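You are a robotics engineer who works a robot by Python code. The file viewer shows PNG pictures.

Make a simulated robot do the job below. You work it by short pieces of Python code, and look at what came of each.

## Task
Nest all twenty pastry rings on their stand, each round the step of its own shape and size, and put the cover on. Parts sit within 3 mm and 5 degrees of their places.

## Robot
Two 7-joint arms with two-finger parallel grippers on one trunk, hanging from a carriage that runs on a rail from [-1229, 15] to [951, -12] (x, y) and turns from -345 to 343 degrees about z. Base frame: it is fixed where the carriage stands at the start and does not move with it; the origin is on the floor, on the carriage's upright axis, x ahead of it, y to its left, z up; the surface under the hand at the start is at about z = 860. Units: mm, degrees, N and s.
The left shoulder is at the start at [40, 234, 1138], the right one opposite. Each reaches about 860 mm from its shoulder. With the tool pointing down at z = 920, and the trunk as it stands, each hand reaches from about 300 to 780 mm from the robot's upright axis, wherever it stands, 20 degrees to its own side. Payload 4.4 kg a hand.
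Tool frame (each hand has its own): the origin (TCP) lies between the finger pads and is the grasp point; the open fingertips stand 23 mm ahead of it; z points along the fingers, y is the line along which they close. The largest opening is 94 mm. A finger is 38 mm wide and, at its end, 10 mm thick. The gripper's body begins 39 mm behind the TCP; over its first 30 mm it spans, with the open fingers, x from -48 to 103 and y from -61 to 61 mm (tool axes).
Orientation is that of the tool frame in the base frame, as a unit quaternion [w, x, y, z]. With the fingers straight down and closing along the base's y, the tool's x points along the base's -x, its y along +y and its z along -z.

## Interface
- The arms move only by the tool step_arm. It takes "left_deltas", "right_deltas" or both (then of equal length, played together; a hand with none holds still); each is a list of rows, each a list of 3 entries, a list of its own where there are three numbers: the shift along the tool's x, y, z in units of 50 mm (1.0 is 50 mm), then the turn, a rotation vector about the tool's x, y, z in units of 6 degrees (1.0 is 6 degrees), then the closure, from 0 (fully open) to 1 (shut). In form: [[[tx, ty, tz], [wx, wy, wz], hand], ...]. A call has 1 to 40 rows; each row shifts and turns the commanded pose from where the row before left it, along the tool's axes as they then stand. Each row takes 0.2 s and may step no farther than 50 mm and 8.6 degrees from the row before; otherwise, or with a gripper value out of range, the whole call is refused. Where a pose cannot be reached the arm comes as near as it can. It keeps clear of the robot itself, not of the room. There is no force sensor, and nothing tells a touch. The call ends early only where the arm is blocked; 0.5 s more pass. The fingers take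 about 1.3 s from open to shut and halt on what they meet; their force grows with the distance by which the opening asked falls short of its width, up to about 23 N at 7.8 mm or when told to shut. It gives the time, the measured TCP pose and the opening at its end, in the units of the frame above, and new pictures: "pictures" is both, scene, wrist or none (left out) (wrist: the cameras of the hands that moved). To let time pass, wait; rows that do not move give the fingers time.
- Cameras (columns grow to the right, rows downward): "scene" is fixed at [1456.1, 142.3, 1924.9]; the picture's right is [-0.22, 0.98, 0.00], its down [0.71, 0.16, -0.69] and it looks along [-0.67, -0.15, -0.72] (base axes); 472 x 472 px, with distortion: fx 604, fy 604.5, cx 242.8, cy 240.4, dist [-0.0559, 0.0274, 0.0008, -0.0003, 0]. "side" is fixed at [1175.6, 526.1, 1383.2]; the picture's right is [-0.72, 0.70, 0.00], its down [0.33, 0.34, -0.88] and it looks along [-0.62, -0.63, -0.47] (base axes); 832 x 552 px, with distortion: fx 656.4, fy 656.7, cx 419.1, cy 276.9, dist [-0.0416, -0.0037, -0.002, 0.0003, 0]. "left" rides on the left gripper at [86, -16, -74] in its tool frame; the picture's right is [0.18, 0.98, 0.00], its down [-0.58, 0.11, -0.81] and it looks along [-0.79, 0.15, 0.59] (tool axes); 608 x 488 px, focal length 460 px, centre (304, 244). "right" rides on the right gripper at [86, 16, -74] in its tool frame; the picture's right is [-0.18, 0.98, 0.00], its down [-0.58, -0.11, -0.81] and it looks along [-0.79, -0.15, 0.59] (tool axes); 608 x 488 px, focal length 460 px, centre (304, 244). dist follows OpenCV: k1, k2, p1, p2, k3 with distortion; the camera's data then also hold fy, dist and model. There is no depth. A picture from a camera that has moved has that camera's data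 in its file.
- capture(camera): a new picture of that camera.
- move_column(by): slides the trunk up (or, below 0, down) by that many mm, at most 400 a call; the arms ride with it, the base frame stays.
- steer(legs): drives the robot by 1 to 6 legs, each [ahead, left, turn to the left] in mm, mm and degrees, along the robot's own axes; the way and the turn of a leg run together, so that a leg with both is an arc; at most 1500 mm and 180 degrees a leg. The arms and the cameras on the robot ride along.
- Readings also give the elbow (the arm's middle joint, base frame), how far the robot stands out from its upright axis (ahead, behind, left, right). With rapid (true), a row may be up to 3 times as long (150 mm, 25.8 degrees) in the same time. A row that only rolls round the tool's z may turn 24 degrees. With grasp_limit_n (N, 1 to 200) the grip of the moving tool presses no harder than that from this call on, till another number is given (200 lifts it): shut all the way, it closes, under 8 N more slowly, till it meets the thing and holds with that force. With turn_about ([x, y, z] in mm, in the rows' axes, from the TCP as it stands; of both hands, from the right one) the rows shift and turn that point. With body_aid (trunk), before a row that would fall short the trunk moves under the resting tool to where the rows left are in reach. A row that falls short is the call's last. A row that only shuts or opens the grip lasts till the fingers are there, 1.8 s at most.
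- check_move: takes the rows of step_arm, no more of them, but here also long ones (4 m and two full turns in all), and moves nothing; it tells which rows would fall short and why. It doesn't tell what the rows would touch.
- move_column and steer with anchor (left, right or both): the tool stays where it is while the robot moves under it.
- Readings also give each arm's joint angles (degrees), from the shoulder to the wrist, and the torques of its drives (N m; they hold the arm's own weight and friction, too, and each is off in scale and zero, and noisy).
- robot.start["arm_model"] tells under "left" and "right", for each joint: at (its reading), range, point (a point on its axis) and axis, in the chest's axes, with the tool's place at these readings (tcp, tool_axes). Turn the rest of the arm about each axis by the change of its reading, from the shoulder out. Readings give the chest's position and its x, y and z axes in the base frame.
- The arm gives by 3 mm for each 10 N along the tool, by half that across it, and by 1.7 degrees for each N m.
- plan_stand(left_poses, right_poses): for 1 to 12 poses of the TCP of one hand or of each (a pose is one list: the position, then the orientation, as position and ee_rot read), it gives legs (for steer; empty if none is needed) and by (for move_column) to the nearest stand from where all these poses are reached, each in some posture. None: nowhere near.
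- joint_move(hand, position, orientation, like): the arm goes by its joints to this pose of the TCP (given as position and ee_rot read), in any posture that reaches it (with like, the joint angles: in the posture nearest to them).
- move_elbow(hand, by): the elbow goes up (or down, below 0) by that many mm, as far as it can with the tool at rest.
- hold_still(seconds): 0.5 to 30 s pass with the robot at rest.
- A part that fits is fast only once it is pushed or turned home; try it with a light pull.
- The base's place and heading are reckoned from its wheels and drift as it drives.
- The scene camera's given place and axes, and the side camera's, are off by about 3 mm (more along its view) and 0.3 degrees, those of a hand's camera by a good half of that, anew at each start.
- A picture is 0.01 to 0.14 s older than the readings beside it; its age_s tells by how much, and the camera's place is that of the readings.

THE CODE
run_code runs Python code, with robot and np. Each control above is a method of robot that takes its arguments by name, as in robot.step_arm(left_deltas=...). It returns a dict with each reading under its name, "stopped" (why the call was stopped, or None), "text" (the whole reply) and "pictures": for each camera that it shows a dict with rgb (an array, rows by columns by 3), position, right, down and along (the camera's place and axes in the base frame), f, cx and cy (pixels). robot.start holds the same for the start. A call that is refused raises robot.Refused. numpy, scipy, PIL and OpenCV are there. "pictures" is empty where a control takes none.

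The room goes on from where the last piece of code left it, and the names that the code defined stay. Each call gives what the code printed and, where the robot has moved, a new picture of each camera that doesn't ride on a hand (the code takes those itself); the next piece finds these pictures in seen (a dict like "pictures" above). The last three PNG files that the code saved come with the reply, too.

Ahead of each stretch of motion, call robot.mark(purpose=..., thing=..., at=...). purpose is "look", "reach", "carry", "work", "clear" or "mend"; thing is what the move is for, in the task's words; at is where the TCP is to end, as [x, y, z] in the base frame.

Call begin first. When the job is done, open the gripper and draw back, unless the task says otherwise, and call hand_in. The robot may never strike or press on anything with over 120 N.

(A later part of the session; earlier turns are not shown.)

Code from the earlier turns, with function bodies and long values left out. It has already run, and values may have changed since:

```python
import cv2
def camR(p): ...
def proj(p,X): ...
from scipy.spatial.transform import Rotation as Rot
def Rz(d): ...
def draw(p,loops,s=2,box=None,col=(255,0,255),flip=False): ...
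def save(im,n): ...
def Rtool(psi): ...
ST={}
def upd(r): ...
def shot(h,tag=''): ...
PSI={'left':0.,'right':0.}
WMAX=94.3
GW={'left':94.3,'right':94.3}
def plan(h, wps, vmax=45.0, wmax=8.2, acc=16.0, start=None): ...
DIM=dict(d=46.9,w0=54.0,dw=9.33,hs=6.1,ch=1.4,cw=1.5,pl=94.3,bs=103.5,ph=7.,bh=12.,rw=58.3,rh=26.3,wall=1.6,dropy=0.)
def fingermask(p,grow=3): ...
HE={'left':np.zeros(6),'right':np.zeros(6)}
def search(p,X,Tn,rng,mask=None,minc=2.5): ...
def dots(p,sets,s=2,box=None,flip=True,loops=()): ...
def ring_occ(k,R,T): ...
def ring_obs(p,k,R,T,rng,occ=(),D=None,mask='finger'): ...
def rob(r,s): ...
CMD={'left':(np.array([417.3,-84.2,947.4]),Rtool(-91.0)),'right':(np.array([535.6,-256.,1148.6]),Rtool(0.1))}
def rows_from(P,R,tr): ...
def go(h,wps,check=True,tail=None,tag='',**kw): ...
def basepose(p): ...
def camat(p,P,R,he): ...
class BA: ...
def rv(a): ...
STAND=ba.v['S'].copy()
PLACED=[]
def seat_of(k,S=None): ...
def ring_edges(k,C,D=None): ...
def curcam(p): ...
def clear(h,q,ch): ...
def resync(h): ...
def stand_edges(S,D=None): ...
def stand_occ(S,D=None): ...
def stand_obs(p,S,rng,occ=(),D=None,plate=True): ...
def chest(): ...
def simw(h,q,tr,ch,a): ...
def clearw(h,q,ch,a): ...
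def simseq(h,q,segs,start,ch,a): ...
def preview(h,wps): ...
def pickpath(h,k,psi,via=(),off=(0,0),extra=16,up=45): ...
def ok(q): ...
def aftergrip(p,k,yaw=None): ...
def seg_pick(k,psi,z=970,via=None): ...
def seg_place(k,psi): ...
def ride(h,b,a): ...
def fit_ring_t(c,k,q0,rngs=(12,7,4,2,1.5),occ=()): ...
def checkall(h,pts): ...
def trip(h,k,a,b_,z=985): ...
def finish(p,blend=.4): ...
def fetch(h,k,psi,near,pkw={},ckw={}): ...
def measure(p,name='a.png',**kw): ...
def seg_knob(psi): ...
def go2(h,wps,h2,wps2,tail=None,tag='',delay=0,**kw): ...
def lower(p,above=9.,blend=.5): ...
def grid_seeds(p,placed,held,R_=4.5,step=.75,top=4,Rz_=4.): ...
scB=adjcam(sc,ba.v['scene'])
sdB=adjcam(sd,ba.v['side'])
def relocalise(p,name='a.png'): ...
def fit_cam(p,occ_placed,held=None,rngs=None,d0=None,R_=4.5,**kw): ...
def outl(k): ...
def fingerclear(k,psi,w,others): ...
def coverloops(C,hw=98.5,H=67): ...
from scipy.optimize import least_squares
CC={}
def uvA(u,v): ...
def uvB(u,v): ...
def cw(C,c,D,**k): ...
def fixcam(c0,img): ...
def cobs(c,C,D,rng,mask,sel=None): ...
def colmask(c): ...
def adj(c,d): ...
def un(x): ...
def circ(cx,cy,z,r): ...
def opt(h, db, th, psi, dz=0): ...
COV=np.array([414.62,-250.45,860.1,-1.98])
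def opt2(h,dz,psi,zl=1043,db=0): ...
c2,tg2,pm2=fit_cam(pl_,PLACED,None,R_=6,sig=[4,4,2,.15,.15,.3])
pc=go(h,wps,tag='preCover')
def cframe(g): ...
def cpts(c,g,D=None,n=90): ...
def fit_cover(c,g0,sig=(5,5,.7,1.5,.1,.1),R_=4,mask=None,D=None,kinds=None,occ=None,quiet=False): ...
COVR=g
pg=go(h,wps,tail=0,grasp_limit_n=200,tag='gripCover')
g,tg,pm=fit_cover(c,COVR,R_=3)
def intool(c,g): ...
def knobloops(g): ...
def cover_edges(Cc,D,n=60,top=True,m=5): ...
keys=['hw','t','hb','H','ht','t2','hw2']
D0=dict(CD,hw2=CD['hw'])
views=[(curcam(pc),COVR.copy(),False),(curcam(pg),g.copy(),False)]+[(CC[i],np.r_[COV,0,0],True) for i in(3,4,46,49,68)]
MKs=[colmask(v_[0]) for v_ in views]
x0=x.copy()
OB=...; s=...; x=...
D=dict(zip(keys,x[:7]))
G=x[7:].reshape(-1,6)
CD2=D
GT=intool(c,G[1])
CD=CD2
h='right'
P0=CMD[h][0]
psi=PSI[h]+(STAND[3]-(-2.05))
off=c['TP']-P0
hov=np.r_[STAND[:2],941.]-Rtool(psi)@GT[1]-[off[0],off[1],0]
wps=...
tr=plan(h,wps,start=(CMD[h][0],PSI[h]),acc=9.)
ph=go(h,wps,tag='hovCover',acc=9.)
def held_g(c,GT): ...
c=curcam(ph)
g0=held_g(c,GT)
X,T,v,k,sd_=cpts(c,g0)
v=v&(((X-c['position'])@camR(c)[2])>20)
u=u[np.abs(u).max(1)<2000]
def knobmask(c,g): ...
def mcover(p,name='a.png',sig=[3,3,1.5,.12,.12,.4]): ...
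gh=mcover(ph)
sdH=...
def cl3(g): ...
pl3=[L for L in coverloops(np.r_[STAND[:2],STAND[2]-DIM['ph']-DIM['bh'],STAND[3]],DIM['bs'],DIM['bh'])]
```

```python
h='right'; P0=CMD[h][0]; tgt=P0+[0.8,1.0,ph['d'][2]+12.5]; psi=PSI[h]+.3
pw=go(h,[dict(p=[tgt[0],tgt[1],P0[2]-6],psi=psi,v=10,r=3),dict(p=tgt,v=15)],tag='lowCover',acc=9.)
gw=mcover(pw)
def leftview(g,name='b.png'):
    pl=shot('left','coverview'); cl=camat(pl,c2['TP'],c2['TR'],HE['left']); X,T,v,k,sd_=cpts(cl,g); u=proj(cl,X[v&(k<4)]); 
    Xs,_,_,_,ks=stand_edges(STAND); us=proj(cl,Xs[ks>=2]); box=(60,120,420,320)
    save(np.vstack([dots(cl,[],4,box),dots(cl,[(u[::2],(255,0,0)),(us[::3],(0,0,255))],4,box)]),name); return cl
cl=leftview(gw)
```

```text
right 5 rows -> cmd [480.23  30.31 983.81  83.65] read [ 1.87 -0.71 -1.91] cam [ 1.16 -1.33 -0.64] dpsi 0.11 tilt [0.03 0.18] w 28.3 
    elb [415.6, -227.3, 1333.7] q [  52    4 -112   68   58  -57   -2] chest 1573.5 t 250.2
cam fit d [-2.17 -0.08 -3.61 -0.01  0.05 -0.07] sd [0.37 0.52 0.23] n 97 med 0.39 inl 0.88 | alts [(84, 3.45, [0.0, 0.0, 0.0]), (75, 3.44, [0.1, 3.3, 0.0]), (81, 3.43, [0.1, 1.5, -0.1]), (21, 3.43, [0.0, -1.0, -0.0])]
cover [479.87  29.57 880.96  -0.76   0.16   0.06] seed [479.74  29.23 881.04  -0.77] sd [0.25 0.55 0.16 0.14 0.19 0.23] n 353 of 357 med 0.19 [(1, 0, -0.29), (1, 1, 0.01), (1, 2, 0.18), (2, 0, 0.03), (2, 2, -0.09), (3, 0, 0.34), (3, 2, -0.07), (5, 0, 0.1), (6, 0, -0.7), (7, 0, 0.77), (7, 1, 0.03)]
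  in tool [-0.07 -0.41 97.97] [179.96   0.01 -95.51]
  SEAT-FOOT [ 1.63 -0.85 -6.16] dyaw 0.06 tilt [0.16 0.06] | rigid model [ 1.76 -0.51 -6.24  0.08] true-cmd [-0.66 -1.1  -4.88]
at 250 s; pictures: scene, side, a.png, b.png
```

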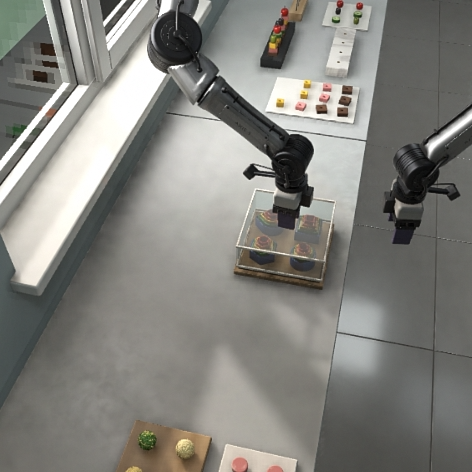

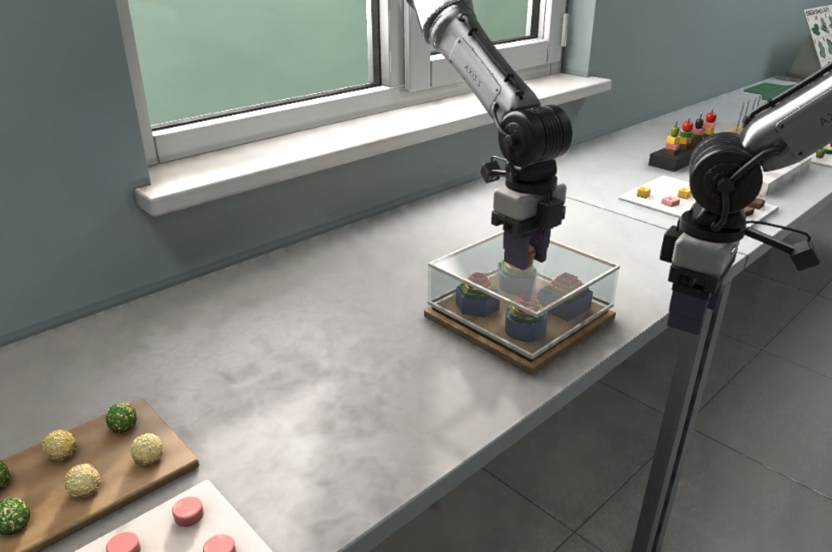

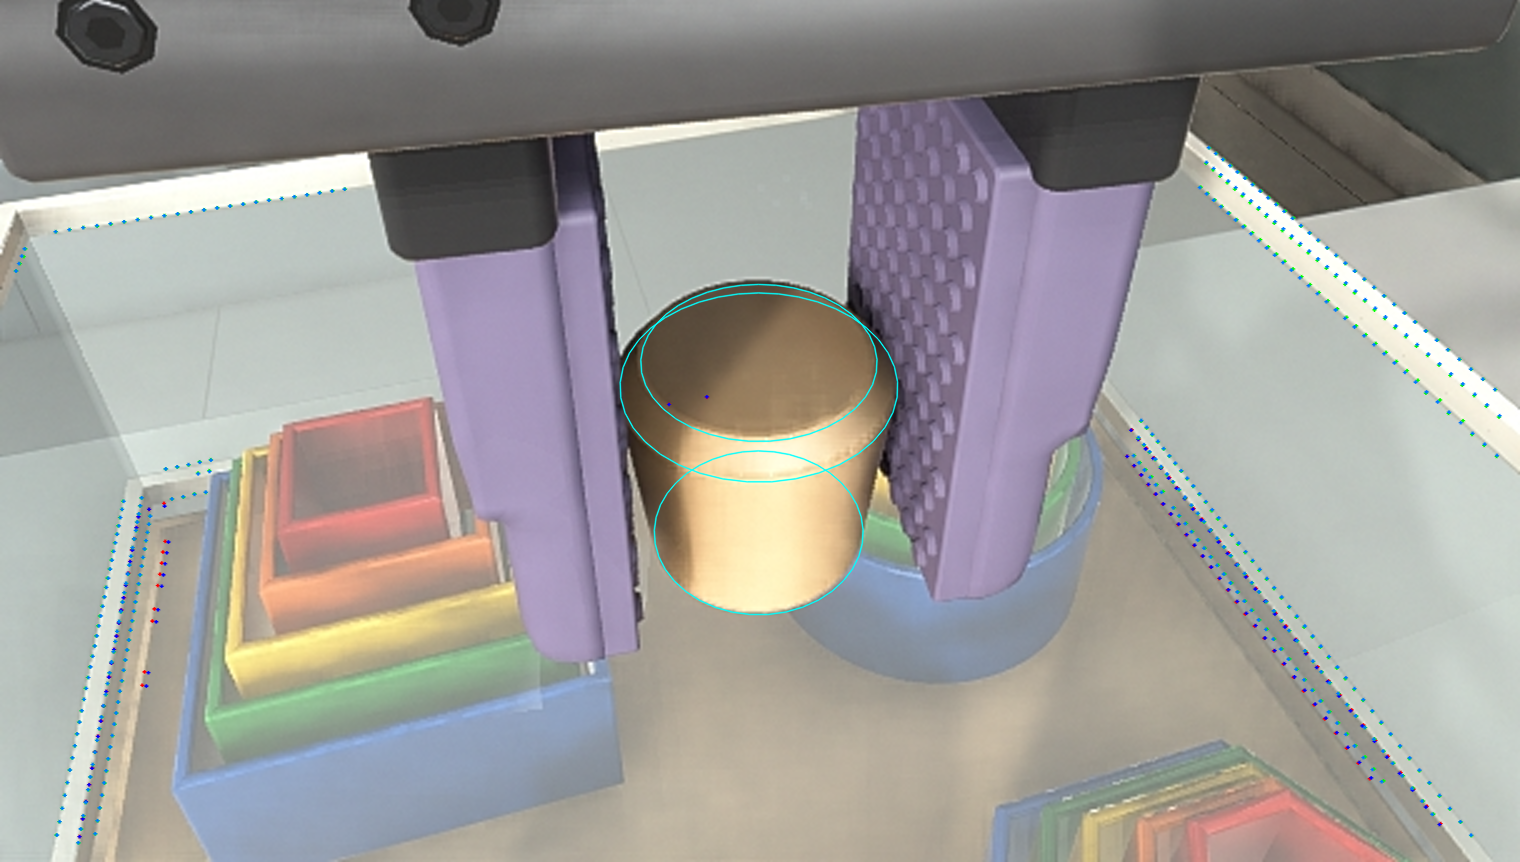

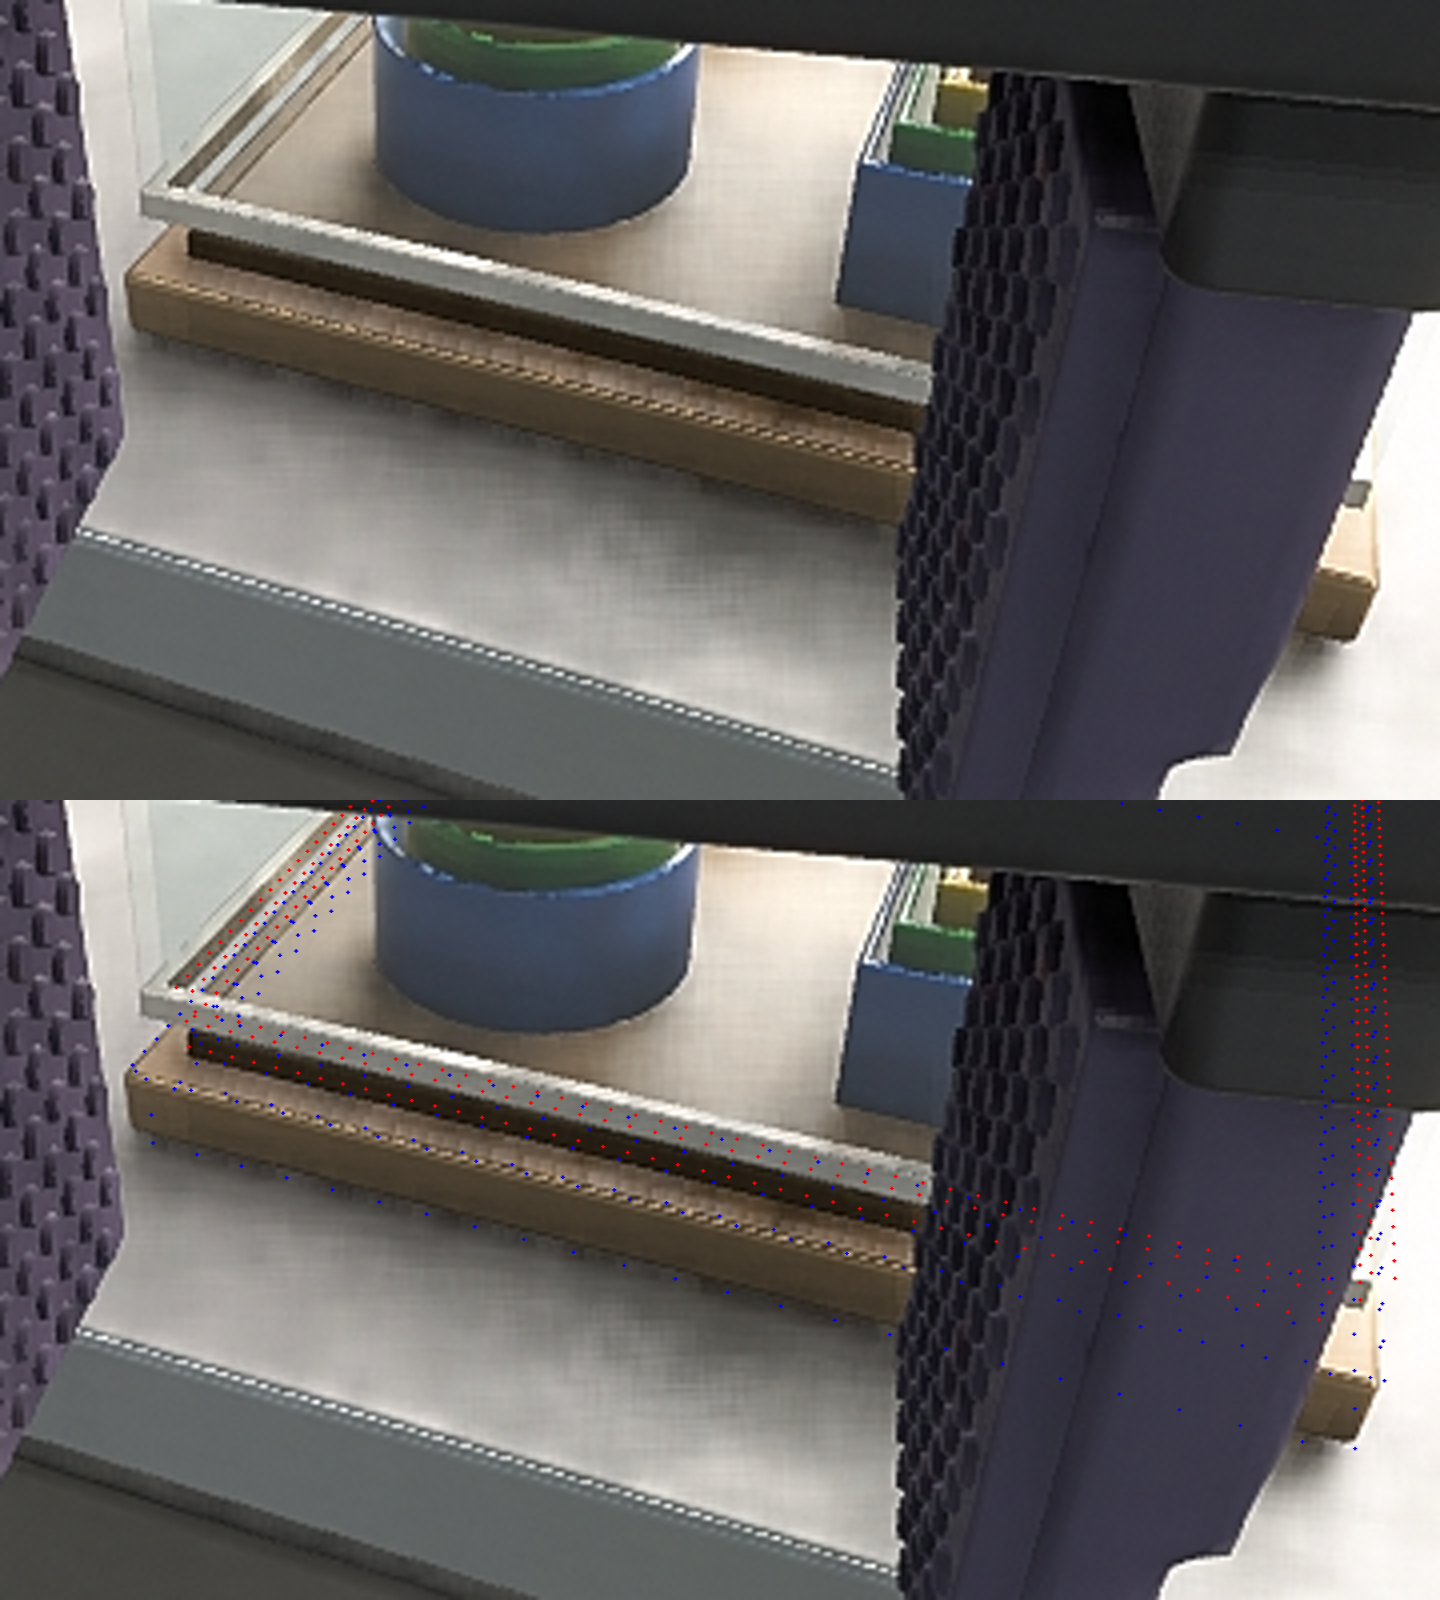

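```python
def fit_cam_rings(p,sig=(2,2,1.2,.12,.12,.3),name=None,useplate=True,d0=None):
    P,R=basepose(p); h=p['hand']; d=np.zeros(6) if d0 is None else np.array(d0,float); mk=lambda d:camat(p,P+d[:3],rv(d[3:])@R,HE[h]); sg=np.array(sig); X0=stand_edges(STAND)[0]
    for rng in(5,3,2,1.5,1.5):
        c=mk(d); g0=held_g(c,GT); m=knobmask(c,g0)
        Rg,Tg=cframe(g0); E=cover_edges(Rg.T@(c['position']-Tg),CD,n=400,m=0); X=E[0]@Rg.T+Tg; X=X[((X-c['position'])@camR(c)[2])>20]
        for q_ in proj(c,X):
            if np.abs(q_).max()<900: cv2.circle(m,tuple(np.round(q_).astype(int)),3,1,-1)
        inm=lambda u:m[np.clip(u[:,1].round().astype(int),0,487),np.clip(u[:,0].round().astype(int),0,607)]>0
        occ=[ring_occ(k,*seat_of(k)) for k in PLACED]; obs=[]
        for k in PLACED:
            Rk,Tk=seat_of(k); ob=ring_obs(c,k,Rk,Tk,rng,[o for o,kk_ in zip(occ,PLACED) if kk_!=k]+stand_occ(STAND)); mm=np.isin(ob[3],(0,1,4))&~inm(ob[1]) if len(ob[0]) else []
            ob=tuple(o[mm] for o in ob)
            if len(ob[0]): obs.append((ring_edges(k,Rk.T@(c['position']-Tk))[0][ob[0]]@Rk.T+Tk,ob[1],ob[2],np.full(len(ob[0]),1/np.sqrt(max(len(ob[0]),10)/10))))
        Xr,tr_,nr,wr=[np.concatenate([o[i] for o in obs]) for i in range(4)]
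        idx,tg,n,kind=stand_obs(c,STAND,min(rng,2),[(o[0],o[1],o[2],o[3]+2,o[4],o[5]+1,0) for o in occ]); kp=~inm(tg)&(kind>=2)&(useplate and rng<3); idx,tg,n=idx[kp],tg[kp],n[kp]
        f=lambda d:np.r_[rob(((proj(mk(d),Xr)-tr_)*nr).sum(1),1.5)*.35*wr,rob(((proj(mk(d),X0[idx])-tg)*n).sum(1),.5)*.5 if len(idx) else [],d/sg]
        s=least_squares(f,d); d=s.x
    c=mk(d); print('ring fit d',d,'sd',np.sqrt(np.diag(np.linalg.inv(s.jac.T@s.jac)))[:3],'n',len(Xr),len(idx),'med %.2f'%np.median(np.abs(((proj(c,Xr)-tr_)*nr).sum(1))),'cover',held_g(c,GT))
    if name: save(dots(c,[(tr_,(255,0,0)),(proj(c,Xr),(0,0,255)),(tg,(255,0,0)),(proj(c,X0[idx]) if len(idx) else tg,(0,255,255))],2.5,(0,0,608,345)),name)
    return c
GT=(GT[0],np.array([.1,-.42,97.9]))
cr=fit_cam_rings(ph,useplate=False); cr=fit_cam_rings(pw,useplate=False); cr=fit_cam_rings(pw,name='a.png')
g1=held_g(cr,GT); mk=(fingermask(cl)>0).astype(np.uint8); mk[290:]=1
gl,t2,p2=fit_cover(cl,g1,sig=(2,2,.7,.3,.15,.15),R_=2,mask=mk,kinds=(0,1,2,3))
save(dots(cl,[(t2,(255,0,0)),(p2,(0,0,255))],4,(60,120,420,320)),'b.png')
```

```text
ring fit d [ 0.26  0.7   0.04  0.   -0.01  0.03] sd [0.42 0.53 0.65] n 411 0 med 0.57 cover [479.26  27.15 942.45  -1.18  -0.07  -0.21]
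ring fit d [ 0.4   0.29 -0.46  0.01 -0.    0.03] sd [0.24 0.25 0.35] n 311 0 med 0.47 cover [482.52  29.8  884.18  -0.67  -0.03  -0.15]
ring fit d [ 0.37 -0.07  0.08  0.02  0.01  0.13] sd [0.24 0.23 0.29] n 311 63 med 0.49 cover [482.48  29.47 884.72  -0.58  -0.02  -0.14]
cover [482.24  29.2  884.78  -0.67  -0.01  -0.17] seed [482.48  28.97 884.72  -0.58] sd [0.64 0.87 0.62 0.21 0.15 0.13] n 203 of 209 med 0.12 [(0, 1, 0.09), (1, 0, 0.59), (1, 1, -0.13), (2, 0, -0.24), (2, 1, -0.03), (3, 0, 0.02)]
at 250 s; pictures: a.png, b.png
```

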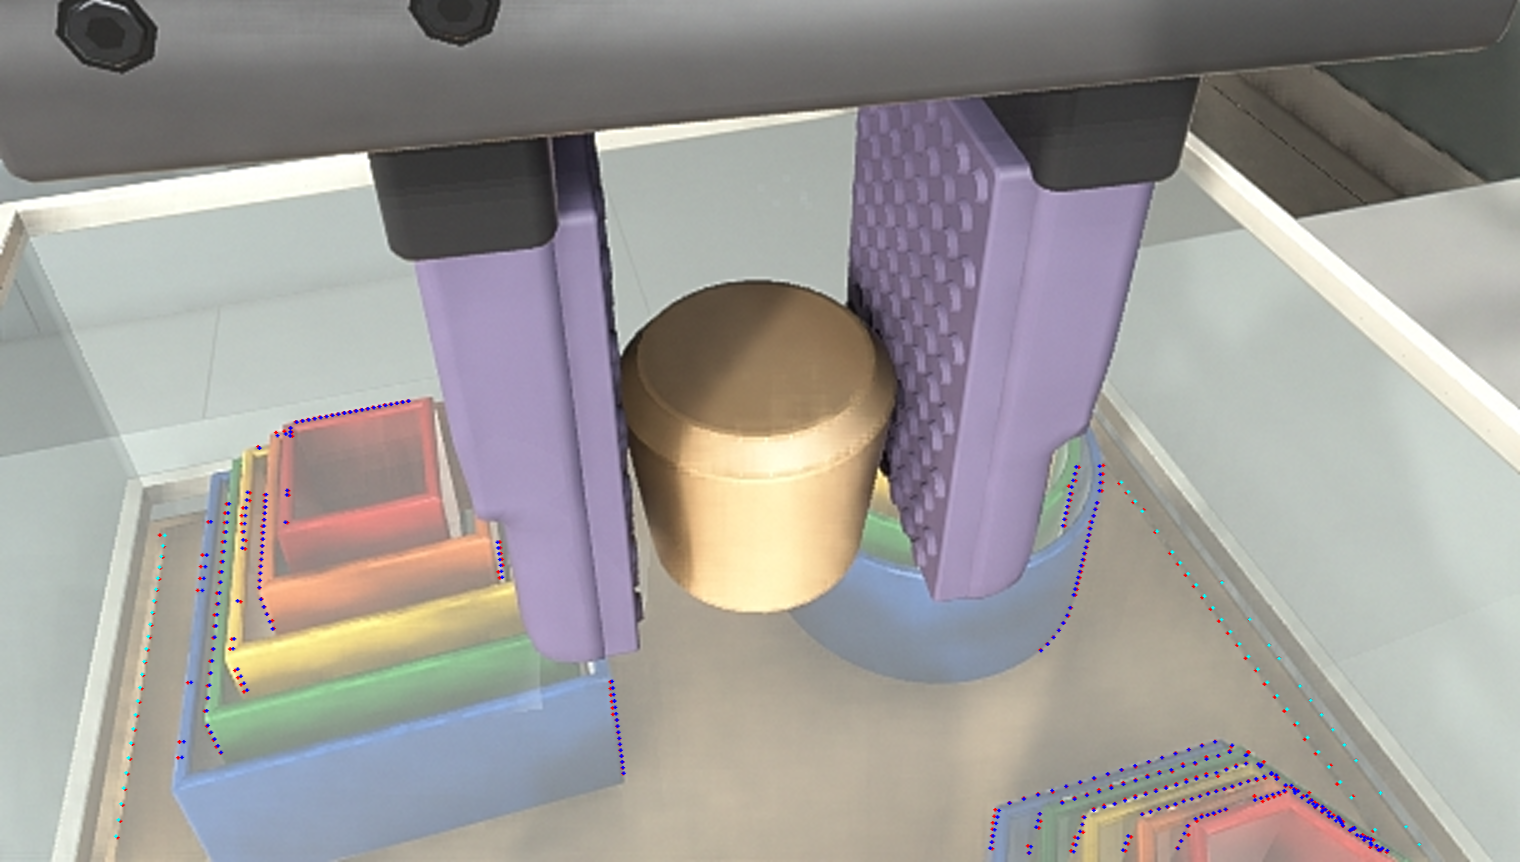

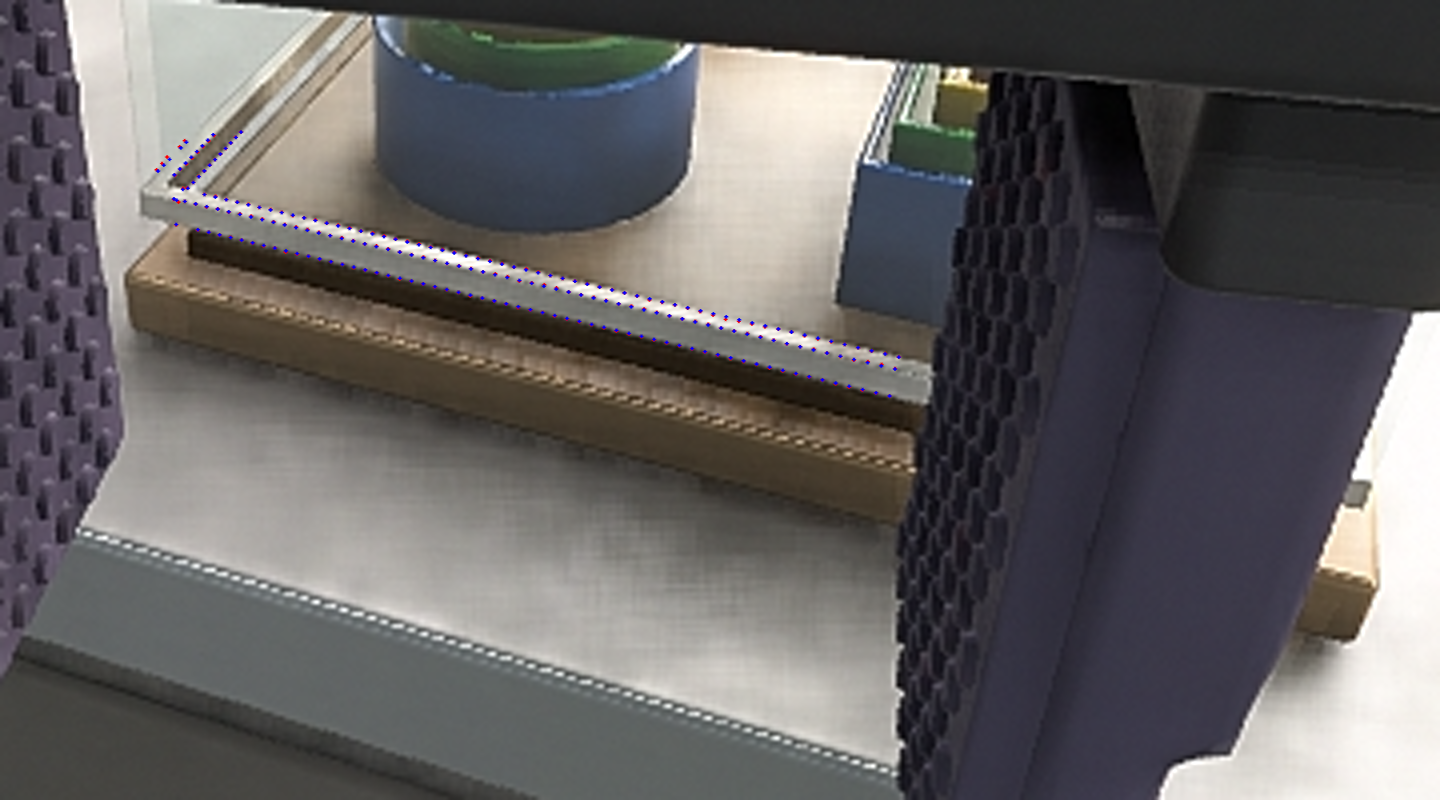

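```python
h='right'; P0=CMD[h][0]; tgt=P0+[-.5,-.4,-12.6]
ps=go(h,[dict(p=[tgt[0],tgt[1],P0[2]-2],v=5,r=1.5),dict(p=tgt,v=4)],tag='seatCover',acc=6.)
print(ST['right_joint torques'])
cr=fit_cam_rings(ps,name='a.png'); g1=held_g(cr,GT)
occ=[ring_occ(k,*seat_of(k)) for k in PLACED]; occ=[(o[0],o[1],o[2],o[3]+2,o[4],o[5]+1,0) for o in occ]+stand_occ(STAND)
gs,t2,p2=fit_cover(cr,g1,sig=(1,1,1,1,.5,.5),R_=0,mask=(fingermask(ps)>0).astype(np.uint8)|knobmask(cr,g1),occ=occ); print(intool(cr,gs)[1])
pl=shot('left','coverview'); cl=camat(pl,c2['TP'],c2['TR'],HE['left'])
gl,t2,p2=fit_cover(cl,g1,sig=(2,2,.7,.3,.15,.15),R_=2,mask=mk,kinds=(0,1,2,3))
save(np.vstack([dots(cl,[],4,(60,150,420,320)),dots(cl,[(t2,(255,0,0)),(p2,(0,0,255))],4,(60,150,420,320))]),'b.png')
```

```text
right 4 rows -> cmd [479.73  29.91 971.21  83.65] read [ 2.17 -1.41  0.69] cam [ 2.2  -1.26  1.16] dpsi 0.10 tilt [-0.11  0.08] w 28.3 
    elb [411.9, -225.9, 1328.5] q [  51    3 -112   65   58  -56   -4] chest 1574.0 t 251.2
[11.42, -0.73, 4.98, 4.12, -0.08, 0.12, -0.01]
ring fit d [ 0.22  0.49 -0.52  0.   -0.04 -0.07] sd [0.23 0.21 0.33] n 306 26 med 0.56 cover [482.4   29.14 873.71  -0.74  -0.12  -0.08]
cover [482.2   29.37 873.73  -0.71   0.11   0.13] seed [482.4   29.14 873.71  -0.74] sd [0.28 0.62 0.18 0.17 0.22 0.25] n 264 of 270 med 0.18 [(1, 0, -0.23), (1, 2, 0.05), (2, 0, 0.18), (2, 2, -0.04), (5, 0, 0.11), (6, 0, -0.56), (7, 0, 0.82), (7, 1, 0.12)]
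[-0.11 -0.2  97.89]
cover [482.32  28.25 873.9   -0.57  -0.1   -0.03] seed [481.9   28.14 873.71  -0.74] sd [0.61 0.83 0.62 0.21 0.15 0.13] n 236 of 237 med 0.18 [(0, 1, 0.25), (1, 0, 0.02), (1, 1, -0.12), (2, 0, -0.84), (2, 1, -0.09), (3, 0, 0.64)]
at 251 s; pictures: scene, side, a.png, b.png
```

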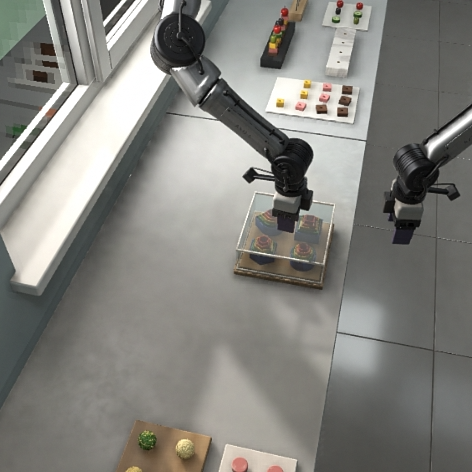

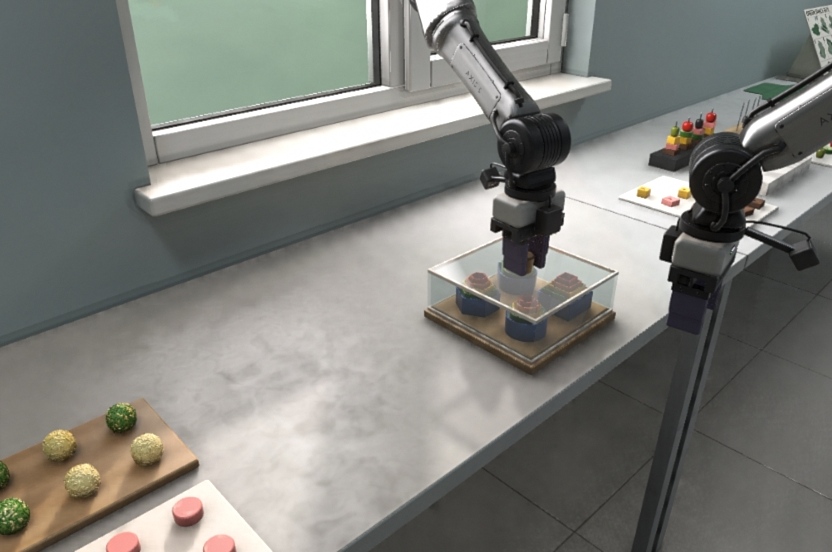

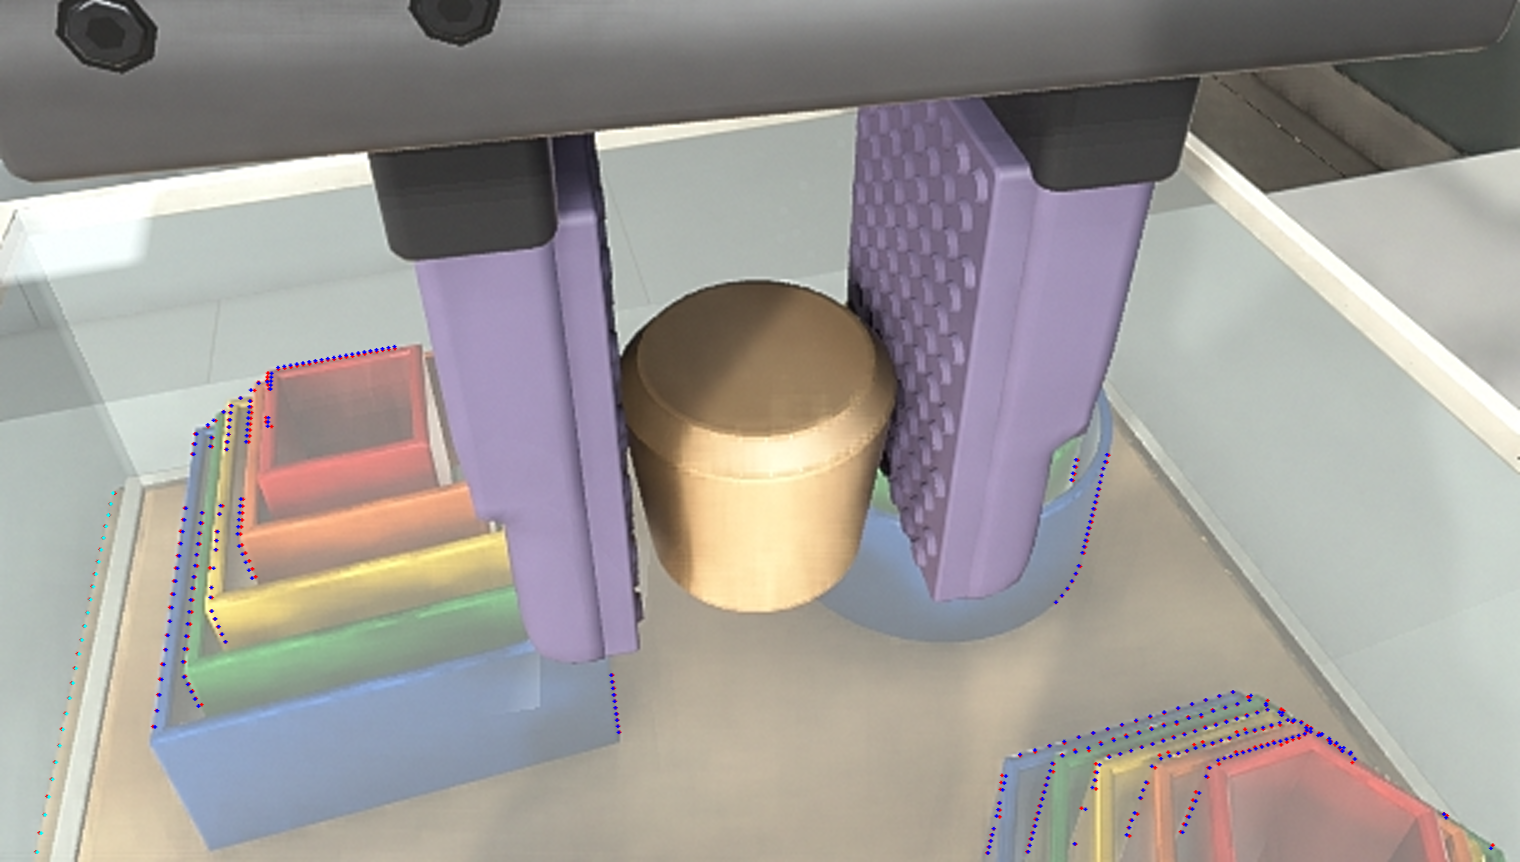

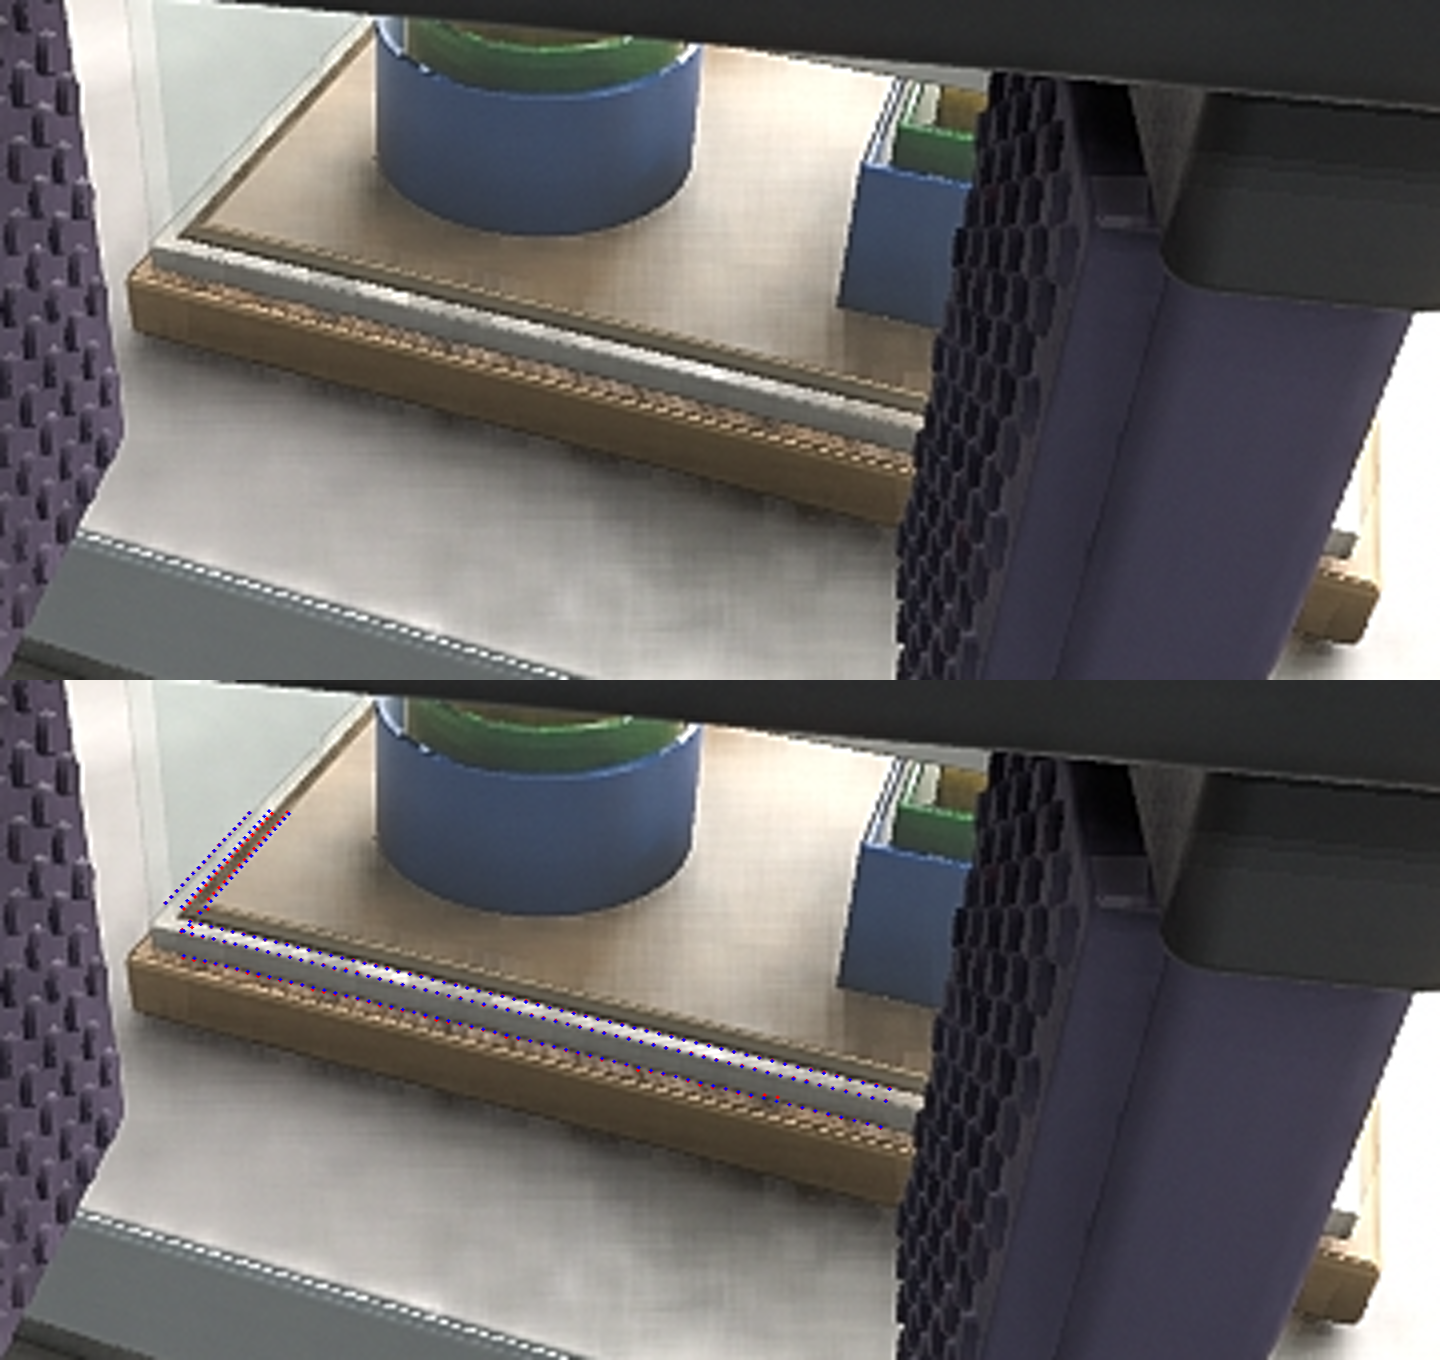

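```python
h='right'; P0=CMD[h][0].copy(); end=[P0[0],P0[1]-45,1090.]
wps=[dict(p=[P0[0],P0[1],1040],v=25,r=25,w=70),dict(p=end,w=80)]
GW[h]=52.; preview(h,wps); tr=plan(h,wps,start=(P0,PSI[h]))
rows=[[[0,0,0],[0,0,0],float(1-52/WMAX)]]+rows_from(*CMD[h],tr); print(robot.check_move(right_deltas=rows)['text'])
robot.mark(purpose='clear',thing='cover',at=[float(x_) for x_ in end])
r=upd(robot.step_arm(right_deltas=rows)); print(r['stopped'],ST['right_position'],ST['right_gripper_width'],ST['left_gripper_width'])
CMD[h]=(tr[-1,:3].copy(),CMD[h][1]); GW[h]=80
pf=shot('right','final'); save(pf['rgb'][:345][::-1,::-1].repeat(2,0).repeat(2,1).copy(),'a.png')
pl=shot('left','final'); cl=camat(pl,c2['TP'],c2['TR'],HE['left']); gl,t2,p2=fit_cover(cl,g1,sig=(2,2,.7,.3,.15,.15),R_=2,mask=mk,kinds=(0,1,2,3))
sdF=np.mean([robot.capture(camera='side')['pictures']['side']['rgb'].astype(float) for i in range(6)],0).astype(np.uint8)
scF=np.mean([robot.capture(camera='scene')['pictures']['scene']['rgb'].astype(float) for i in range(6)],0).astype(np.uint8)
gn=np.r_[STAND[:2],874.3,STAND[3],0,0]
save(np.hstack([draw(fixcam(sdB,sdF),[],4,(410,215,640,385)),draw(fixcam(sdB,sdF),cl3(gn),4,(410,215,640,385))]),'b.png')
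save(np.hstack([draw(fixcam(scB,scF),[],7,(225,180,350,300)),draw(fixcam(scB,scF),cl3(gn),7,(225,180,350,300))]),'c.png')
```

```text
preview  n= 7 margin j2:27 clear glass 212 elbow [ 451. -308. 1394.] sw 0 ikerr 0.0
every row is in reach
None [483.6, -15.7, 1089.3] 82.4 58.4
cover [482.44  28.03 873.94  -0.59  -0.1   -0.04] seed [482.9   27.64 873.71  -0.14] sd [0.61 0.83 0.62 0.21 0.15 0.13] n 233 of 237 med 0.17 [(0, 1, 0.24), (1, 0, -0.01), (1, 1, -0.11), (2, 0, -0.88), (2, 1, -0.11), (3, 0, 0.64)]
at 254 s; pictures: scene, side, a.png, b.png, c.png
```

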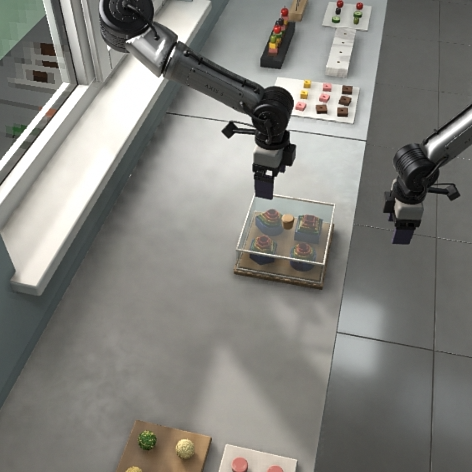

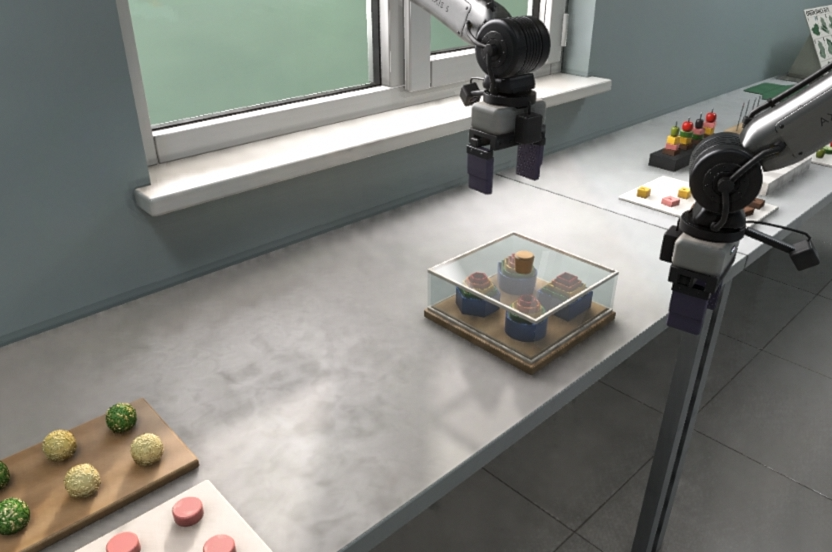

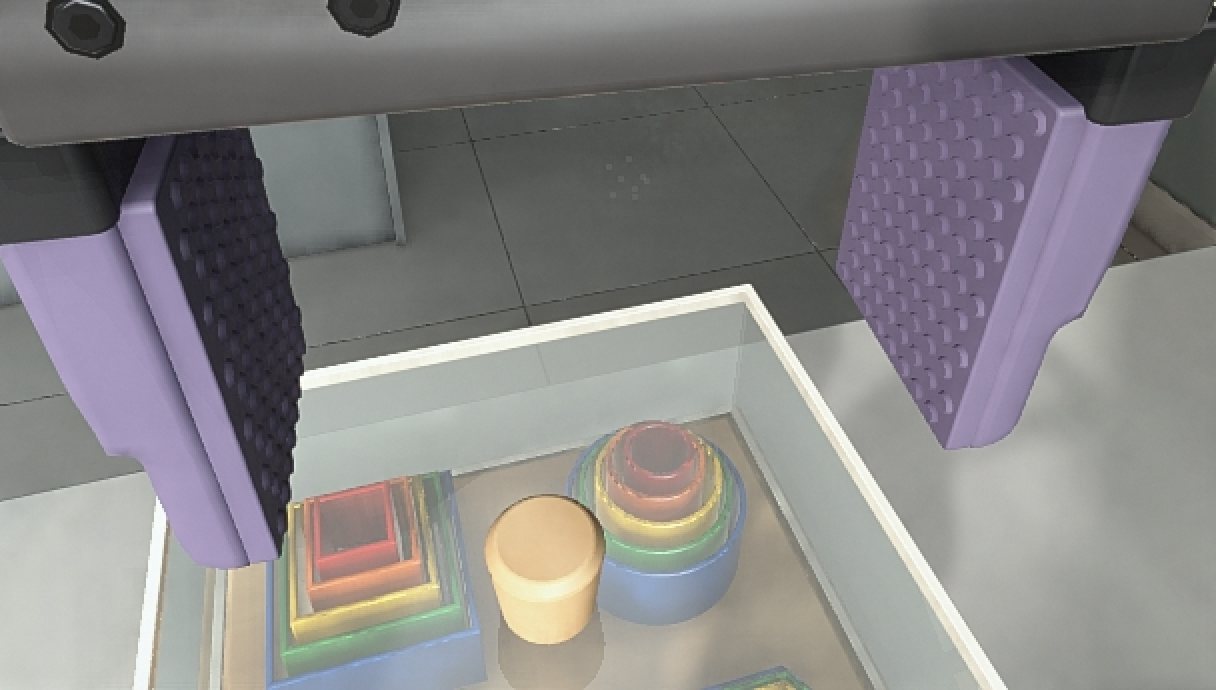

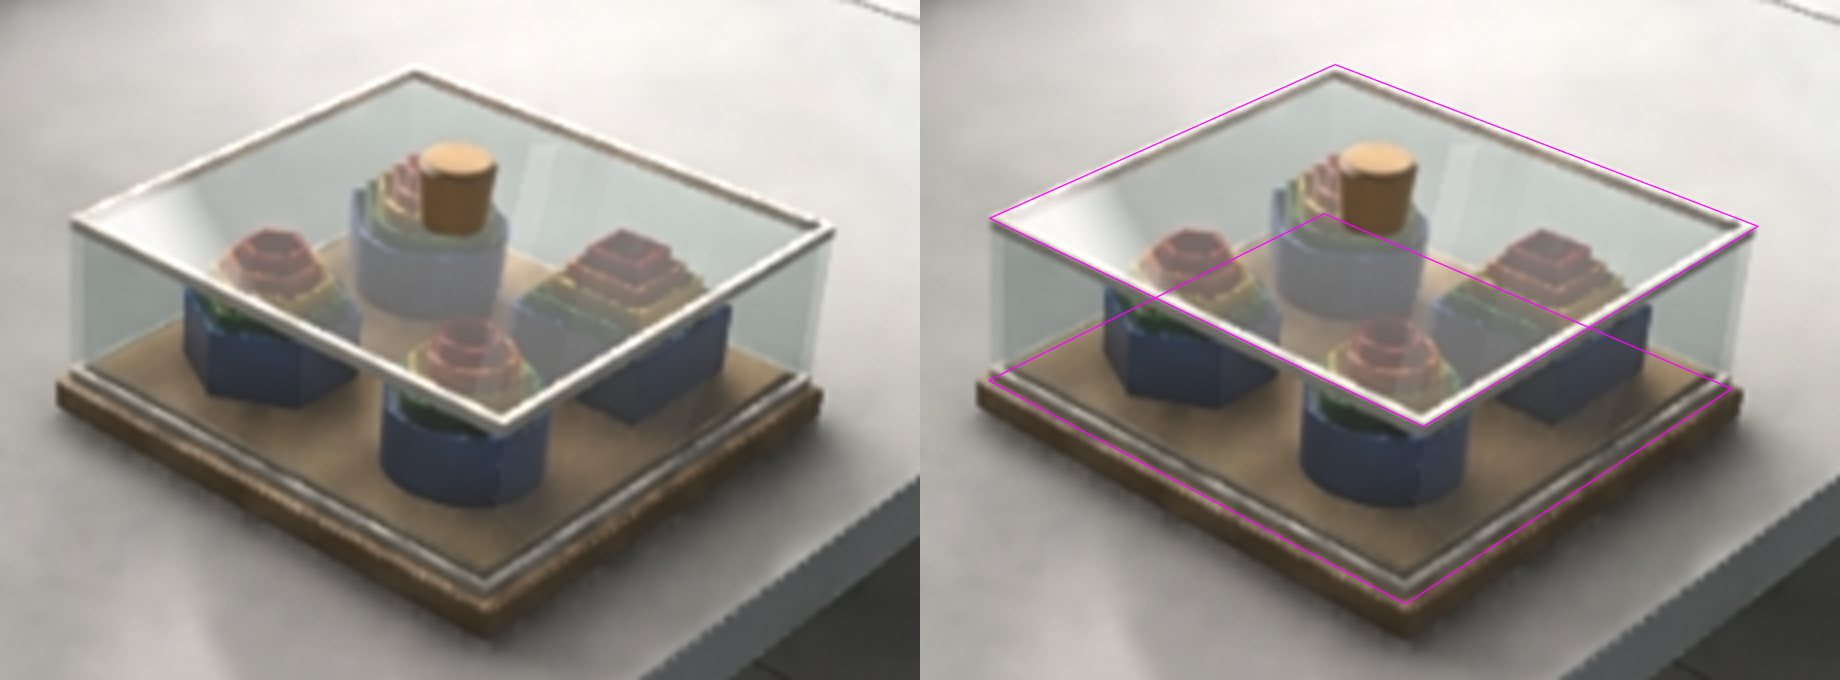

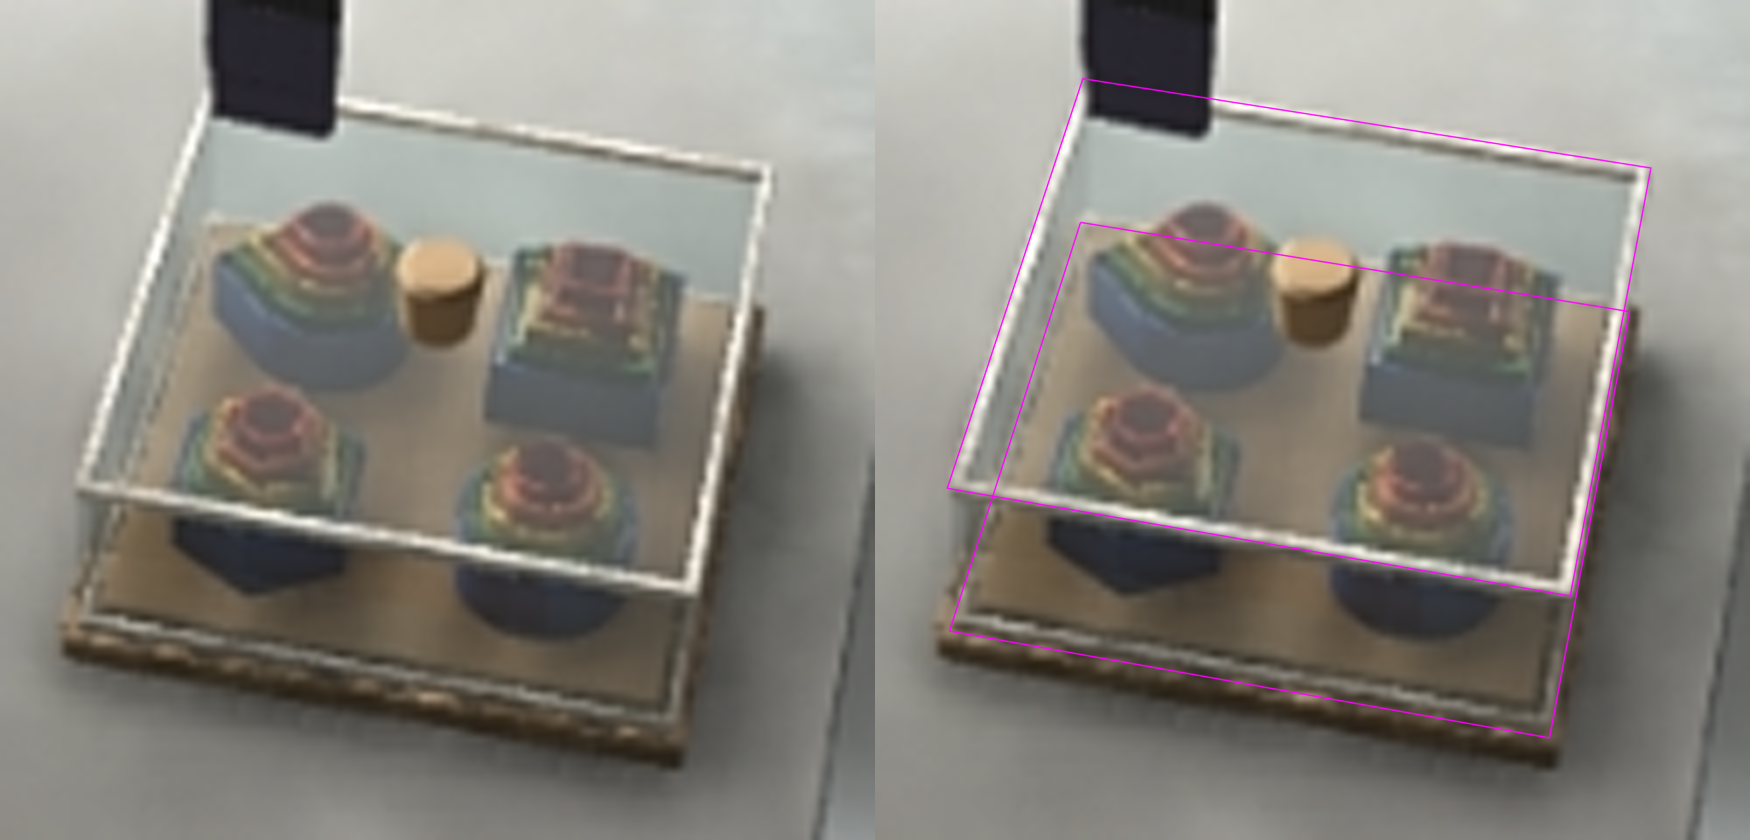

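```python
s0=robot.start['pictures']
save(np.hstack([s0['scene']['rgb'],scF]).repeat(2,0).repeat(2,1),'a.png'); save(np.vstack([s0['side']['rgb'],sdF]),'b.png'); print(len(PLACED),sorted(PLACED))
```

```text
20 ['Bdrop', 'Bhex', 'Brnd', 'Bsq', 'Gdrop', 'Ghex', 'Grnd', 'Gsq', 'Odrop', 'Ohex', 'Ornd', 'Osq', 'Rdrop', 'Rhex', 'Rrnd', 'Rsq', 'Ydrop', 'Yhex', 'Yrnd', 'Ysq']
at 254 s; pictures: a.png, b.png
```

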